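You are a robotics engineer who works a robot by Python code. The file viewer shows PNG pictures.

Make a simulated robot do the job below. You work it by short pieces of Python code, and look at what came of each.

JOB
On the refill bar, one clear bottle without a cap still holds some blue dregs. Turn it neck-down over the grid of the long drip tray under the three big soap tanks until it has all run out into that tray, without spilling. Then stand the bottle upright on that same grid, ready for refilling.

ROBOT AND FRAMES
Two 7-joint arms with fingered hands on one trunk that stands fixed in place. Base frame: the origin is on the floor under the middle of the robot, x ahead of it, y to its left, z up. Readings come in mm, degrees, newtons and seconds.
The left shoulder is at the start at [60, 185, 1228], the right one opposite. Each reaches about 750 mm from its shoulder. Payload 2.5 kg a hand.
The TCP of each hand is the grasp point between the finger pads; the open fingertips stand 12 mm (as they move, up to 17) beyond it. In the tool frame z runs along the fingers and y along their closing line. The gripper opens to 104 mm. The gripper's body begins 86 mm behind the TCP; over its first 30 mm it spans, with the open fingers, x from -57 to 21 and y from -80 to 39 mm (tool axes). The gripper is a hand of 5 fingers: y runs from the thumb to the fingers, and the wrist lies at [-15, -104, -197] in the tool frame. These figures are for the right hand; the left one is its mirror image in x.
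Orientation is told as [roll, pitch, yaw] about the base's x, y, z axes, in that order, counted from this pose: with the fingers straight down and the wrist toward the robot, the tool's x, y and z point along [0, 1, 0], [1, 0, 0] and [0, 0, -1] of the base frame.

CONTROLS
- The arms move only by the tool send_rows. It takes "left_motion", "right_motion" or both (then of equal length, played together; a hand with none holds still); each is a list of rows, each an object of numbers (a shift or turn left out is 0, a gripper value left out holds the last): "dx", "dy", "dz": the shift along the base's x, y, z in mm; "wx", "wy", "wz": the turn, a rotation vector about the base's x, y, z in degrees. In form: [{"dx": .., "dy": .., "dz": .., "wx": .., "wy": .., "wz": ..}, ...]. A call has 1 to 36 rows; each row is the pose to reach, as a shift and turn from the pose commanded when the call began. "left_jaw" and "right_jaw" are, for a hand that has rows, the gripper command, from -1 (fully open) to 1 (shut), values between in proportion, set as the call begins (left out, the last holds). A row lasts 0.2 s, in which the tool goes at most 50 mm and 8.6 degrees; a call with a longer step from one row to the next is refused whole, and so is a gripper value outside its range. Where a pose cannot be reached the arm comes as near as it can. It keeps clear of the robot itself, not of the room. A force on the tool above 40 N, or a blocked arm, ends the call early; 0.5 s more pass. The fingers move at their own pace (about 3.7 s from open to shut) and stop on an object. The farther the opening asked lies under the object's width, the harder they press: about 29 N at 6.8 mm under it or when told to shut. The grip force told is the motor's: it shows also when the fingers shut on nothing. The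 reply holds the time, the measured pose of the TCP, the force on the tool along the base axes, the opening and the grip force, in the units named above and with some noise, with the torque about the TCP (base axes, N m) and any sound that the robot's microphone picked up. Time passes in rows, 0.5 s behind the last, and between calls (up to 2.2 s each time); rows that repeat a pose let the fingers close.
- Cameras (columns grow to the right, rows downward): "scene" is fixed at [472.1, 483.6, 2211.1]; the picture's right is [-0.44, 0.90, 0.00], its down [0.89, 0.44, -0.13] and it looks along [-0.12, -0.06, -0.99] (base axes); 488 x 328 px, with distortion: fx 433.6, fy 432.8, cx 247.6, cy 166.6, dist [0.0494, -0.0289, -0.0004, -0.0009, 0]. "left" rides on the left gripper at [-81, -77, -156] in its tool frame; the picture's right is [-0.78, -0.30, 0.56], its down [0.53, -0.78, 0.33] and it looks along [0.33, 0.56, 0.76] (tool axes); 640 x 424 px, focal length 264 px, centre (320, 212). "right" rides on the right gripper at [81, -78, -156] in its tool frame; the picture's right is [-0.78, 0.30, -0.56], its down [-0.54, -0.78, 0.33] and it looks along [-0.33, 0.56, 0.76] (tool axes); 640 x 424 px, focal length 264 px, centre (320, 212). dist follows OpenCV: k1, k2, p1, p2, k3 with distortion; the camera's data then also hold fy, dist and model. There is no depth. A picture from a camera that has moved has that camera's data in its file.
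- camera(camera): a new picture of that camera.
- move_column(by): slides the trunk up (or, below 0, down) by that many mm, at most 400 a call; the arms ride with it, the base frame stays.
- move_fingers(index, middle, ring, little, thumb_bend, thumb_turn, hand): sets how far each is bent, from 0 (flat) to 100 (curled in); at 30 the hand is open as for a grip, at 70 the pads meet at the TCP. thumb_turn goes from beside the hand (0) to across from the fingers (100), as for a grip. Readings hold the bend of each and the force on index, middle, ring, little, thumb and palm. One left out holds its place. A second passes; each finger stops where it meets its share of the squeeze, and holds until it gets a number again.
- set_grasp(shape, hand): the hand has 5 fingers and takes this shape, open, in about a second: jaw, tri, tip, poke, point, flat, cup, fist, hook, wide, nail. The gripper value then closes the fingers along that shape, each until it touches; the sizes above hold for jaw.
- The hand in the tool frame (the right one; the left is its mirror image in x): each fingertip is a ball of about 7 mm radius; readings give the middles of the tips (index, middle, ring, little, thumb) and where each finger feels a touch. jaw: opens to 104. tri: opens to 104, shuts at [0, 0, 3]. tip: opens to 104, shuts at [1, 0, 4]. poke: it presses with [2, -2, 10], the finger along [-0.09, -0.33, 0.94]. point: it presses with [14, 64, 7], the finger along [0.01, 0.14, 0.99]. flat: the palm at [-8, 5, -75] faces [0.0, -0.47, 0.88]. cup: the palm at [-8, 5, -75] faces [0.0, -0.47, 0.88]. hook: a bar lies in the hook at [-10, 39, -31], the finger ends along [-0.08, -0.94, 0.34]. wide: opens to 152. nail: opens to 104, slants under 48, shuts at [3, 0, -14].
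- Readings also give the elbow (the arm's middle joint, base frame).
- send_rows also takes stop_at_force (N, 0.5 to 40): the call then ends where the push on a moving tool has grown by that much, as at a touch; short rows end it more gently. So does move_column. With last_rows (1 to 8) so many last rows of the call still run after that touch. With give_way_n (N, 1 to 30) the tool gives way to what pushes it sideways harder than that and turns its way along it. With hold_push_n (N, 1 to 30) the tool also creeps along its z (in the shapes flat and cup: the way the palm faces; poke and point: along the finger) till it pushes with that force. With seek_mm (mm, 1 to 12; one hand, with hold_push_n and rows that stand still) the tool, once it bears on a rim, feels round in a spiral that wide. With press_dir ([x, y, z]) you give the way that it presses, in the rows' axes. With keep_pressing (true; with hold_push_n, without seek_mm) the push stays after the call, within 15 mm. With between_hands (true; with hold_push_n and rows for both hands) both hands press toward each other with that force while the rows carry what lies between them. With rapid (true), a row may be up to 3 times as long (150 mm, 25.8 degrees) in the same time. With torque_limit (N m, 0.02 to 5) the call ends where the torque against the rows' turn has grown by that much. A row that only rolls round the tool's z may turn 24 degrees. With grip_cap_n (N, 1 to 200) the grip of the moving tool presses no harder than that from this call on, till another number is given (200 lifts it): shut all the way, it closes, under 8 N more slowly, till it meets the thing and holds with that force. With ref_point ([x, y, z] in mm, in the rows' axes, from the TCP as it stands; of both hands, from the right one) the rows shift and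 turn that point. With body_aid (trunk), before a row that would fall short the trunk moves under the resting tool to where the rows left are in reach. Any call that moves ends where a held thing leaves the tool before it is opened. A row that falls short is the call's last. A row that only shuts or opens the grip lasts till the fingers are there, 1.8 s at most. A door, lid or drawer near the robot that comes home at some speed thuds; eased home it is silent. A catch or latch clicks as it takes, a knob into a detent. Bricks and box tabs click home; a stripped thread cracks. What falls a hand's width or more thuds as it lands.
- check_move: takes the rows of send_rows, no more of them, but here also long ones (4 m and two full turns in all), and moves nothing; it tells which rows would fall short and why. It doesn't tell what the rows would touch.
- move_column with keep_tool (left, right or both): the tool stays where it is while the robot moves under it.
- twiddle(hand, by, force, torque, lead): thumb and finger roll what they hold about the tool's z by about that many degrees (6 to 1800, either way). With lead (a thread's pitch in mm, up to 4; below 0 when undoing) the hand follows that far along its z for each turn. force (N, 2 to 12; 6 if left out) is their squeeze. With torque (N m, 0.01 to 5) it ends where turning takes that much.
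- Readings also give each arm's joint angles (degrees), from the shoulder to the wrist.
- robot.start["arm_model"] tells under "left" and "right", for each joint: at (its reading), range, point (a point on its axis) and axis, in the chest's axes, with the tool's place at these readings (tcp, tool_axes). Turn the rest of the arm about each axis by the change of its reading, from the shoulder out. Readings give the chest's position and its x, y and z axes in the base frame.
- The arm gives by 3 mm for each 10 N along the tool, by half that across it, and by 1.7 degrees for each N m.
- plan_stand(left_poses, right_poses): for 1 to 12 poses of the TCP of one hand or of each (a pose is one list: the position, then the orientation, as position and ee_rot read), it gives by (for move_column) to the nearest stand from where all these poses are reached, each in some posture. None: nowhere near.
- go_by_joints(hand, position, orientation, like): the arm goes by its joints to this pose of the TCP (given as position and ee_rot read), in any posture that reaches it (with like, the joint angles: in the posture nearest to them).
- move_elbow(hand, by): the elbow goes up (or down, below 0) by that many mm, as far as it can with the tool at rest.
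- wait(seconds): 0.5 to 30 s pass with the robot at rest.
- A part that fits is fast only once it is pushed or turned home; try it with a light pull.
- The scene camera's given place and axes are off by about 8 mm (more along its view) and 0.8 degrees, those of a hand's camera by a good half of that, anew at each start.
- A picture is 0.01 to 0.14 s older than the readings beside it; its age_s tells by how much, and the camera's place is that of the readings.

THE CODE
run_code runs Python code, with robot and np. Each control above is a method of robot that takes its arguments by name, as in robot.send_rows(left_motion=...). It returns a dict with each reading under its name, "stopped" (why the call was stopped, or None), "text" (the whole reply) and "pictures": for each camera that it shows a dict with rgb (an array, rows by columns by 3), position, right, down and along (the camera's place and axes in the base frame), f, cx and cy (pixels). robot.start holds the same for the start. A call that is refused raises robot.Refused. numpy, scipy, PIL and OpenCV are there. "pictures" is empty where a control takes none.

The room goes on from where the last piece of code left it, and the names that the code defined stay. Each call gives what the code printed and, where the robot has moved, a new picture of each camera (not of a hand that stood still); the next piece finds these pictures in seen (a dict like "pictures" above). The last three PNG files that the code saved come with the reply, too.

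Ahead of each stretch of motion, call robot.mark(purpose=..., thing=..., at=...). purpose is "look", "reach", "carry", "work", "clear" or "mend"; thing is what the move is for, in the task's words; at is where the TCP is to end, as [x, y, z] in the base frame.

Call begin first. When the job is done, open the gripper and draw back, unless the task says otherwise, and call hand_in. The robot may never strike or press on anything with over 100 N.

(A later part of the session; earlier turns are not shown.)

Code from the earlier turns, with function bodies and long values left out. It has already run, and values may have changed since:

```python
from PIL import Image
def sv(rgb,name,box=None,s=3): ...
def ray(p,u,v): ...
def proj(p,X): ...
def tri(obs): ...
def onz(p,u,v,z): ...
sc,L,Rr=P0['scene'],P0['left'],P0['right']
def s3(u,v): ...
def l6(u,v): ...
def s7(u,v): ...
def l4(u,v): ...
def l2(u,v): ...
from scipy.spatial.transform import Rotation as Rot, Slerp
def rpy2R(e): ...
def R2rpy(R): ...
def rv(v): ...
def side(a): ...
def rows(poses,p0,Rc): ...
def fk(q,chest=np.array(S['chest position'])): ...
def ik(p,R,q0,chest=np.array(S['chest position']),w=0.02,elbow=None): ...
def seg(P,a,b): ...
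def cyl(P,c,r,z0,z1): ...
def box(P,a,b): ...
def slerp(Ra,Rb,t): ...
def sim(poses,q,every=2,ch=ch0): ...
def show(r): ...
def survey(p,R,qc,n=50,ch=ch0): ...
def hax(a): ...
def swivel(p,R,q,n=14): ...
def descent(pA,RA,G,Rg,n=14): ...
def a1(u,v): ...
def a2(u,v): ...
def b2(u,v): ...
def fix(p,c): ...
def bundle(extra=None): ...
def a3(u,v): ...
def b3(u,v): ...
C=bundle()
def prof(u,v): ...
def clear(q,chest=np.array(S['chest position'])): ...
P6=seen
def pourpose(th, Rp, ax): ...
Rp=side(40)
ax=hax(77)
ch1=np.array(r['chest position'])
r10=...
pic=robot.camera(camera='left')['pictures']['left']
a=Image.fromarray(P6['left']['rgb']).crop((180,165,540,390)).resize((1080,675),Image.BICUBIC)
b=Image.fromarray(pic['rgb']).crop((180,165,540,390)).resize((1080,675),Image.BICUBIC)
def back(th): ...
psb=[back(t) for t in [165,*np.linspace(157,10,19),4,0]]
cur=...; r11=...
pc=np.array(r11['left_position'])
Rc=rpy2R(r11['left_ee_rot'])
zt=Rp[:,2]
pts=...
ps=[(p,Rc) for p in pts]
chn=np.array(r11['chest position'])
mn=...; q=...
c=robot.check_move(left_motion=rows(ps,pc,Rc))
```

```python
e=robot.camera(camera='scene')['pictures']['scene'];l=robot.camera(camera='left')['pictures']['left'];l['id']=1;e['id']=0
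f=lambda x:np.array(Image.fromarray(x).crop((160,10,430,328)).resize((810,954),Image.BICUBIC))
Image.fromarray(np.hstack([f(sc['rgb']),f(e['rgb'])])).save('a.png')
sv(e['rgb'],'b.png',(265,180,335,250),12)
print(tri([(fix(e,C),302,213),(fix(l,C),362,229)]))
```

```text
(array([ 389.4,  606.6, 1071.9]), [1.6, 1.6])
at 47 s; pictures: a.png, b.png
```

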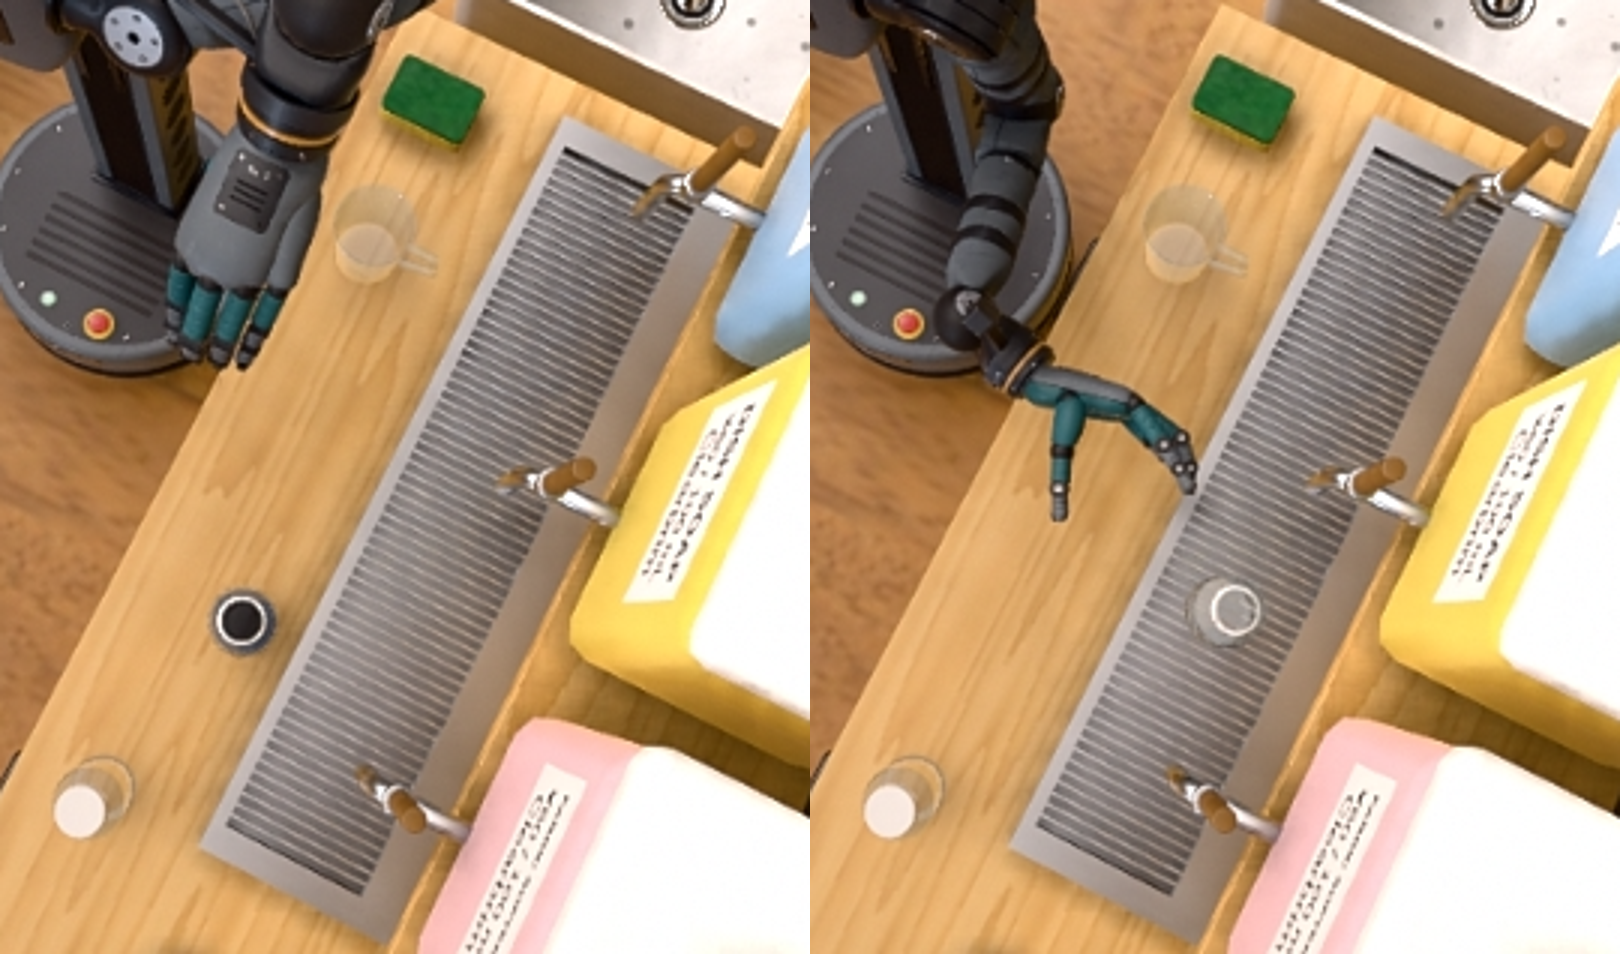

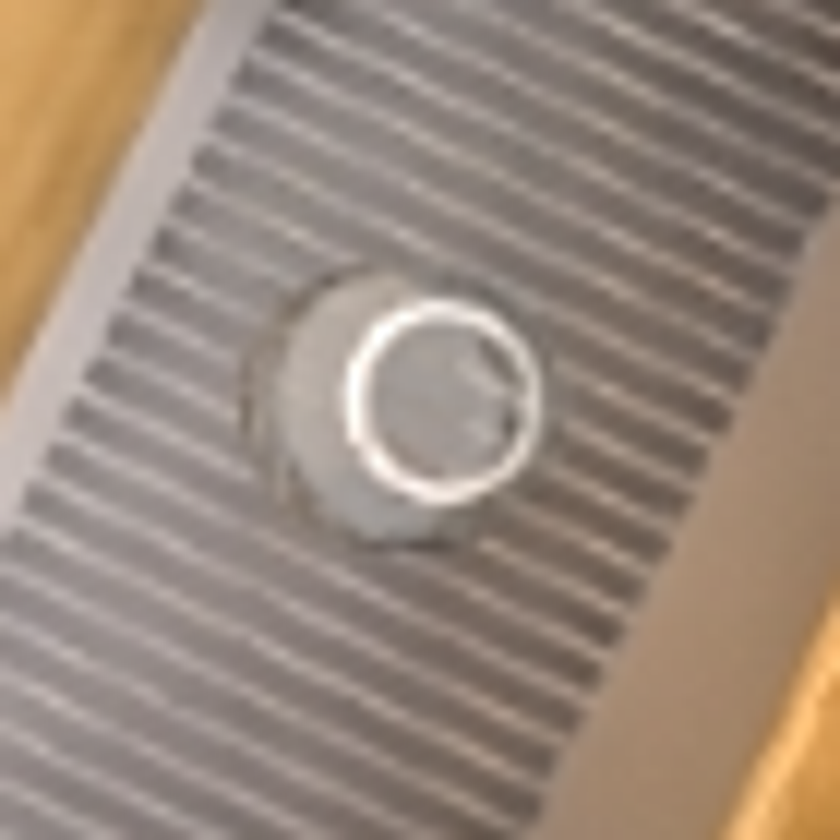

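Request:
hand_in()

```text
Handed in.
```

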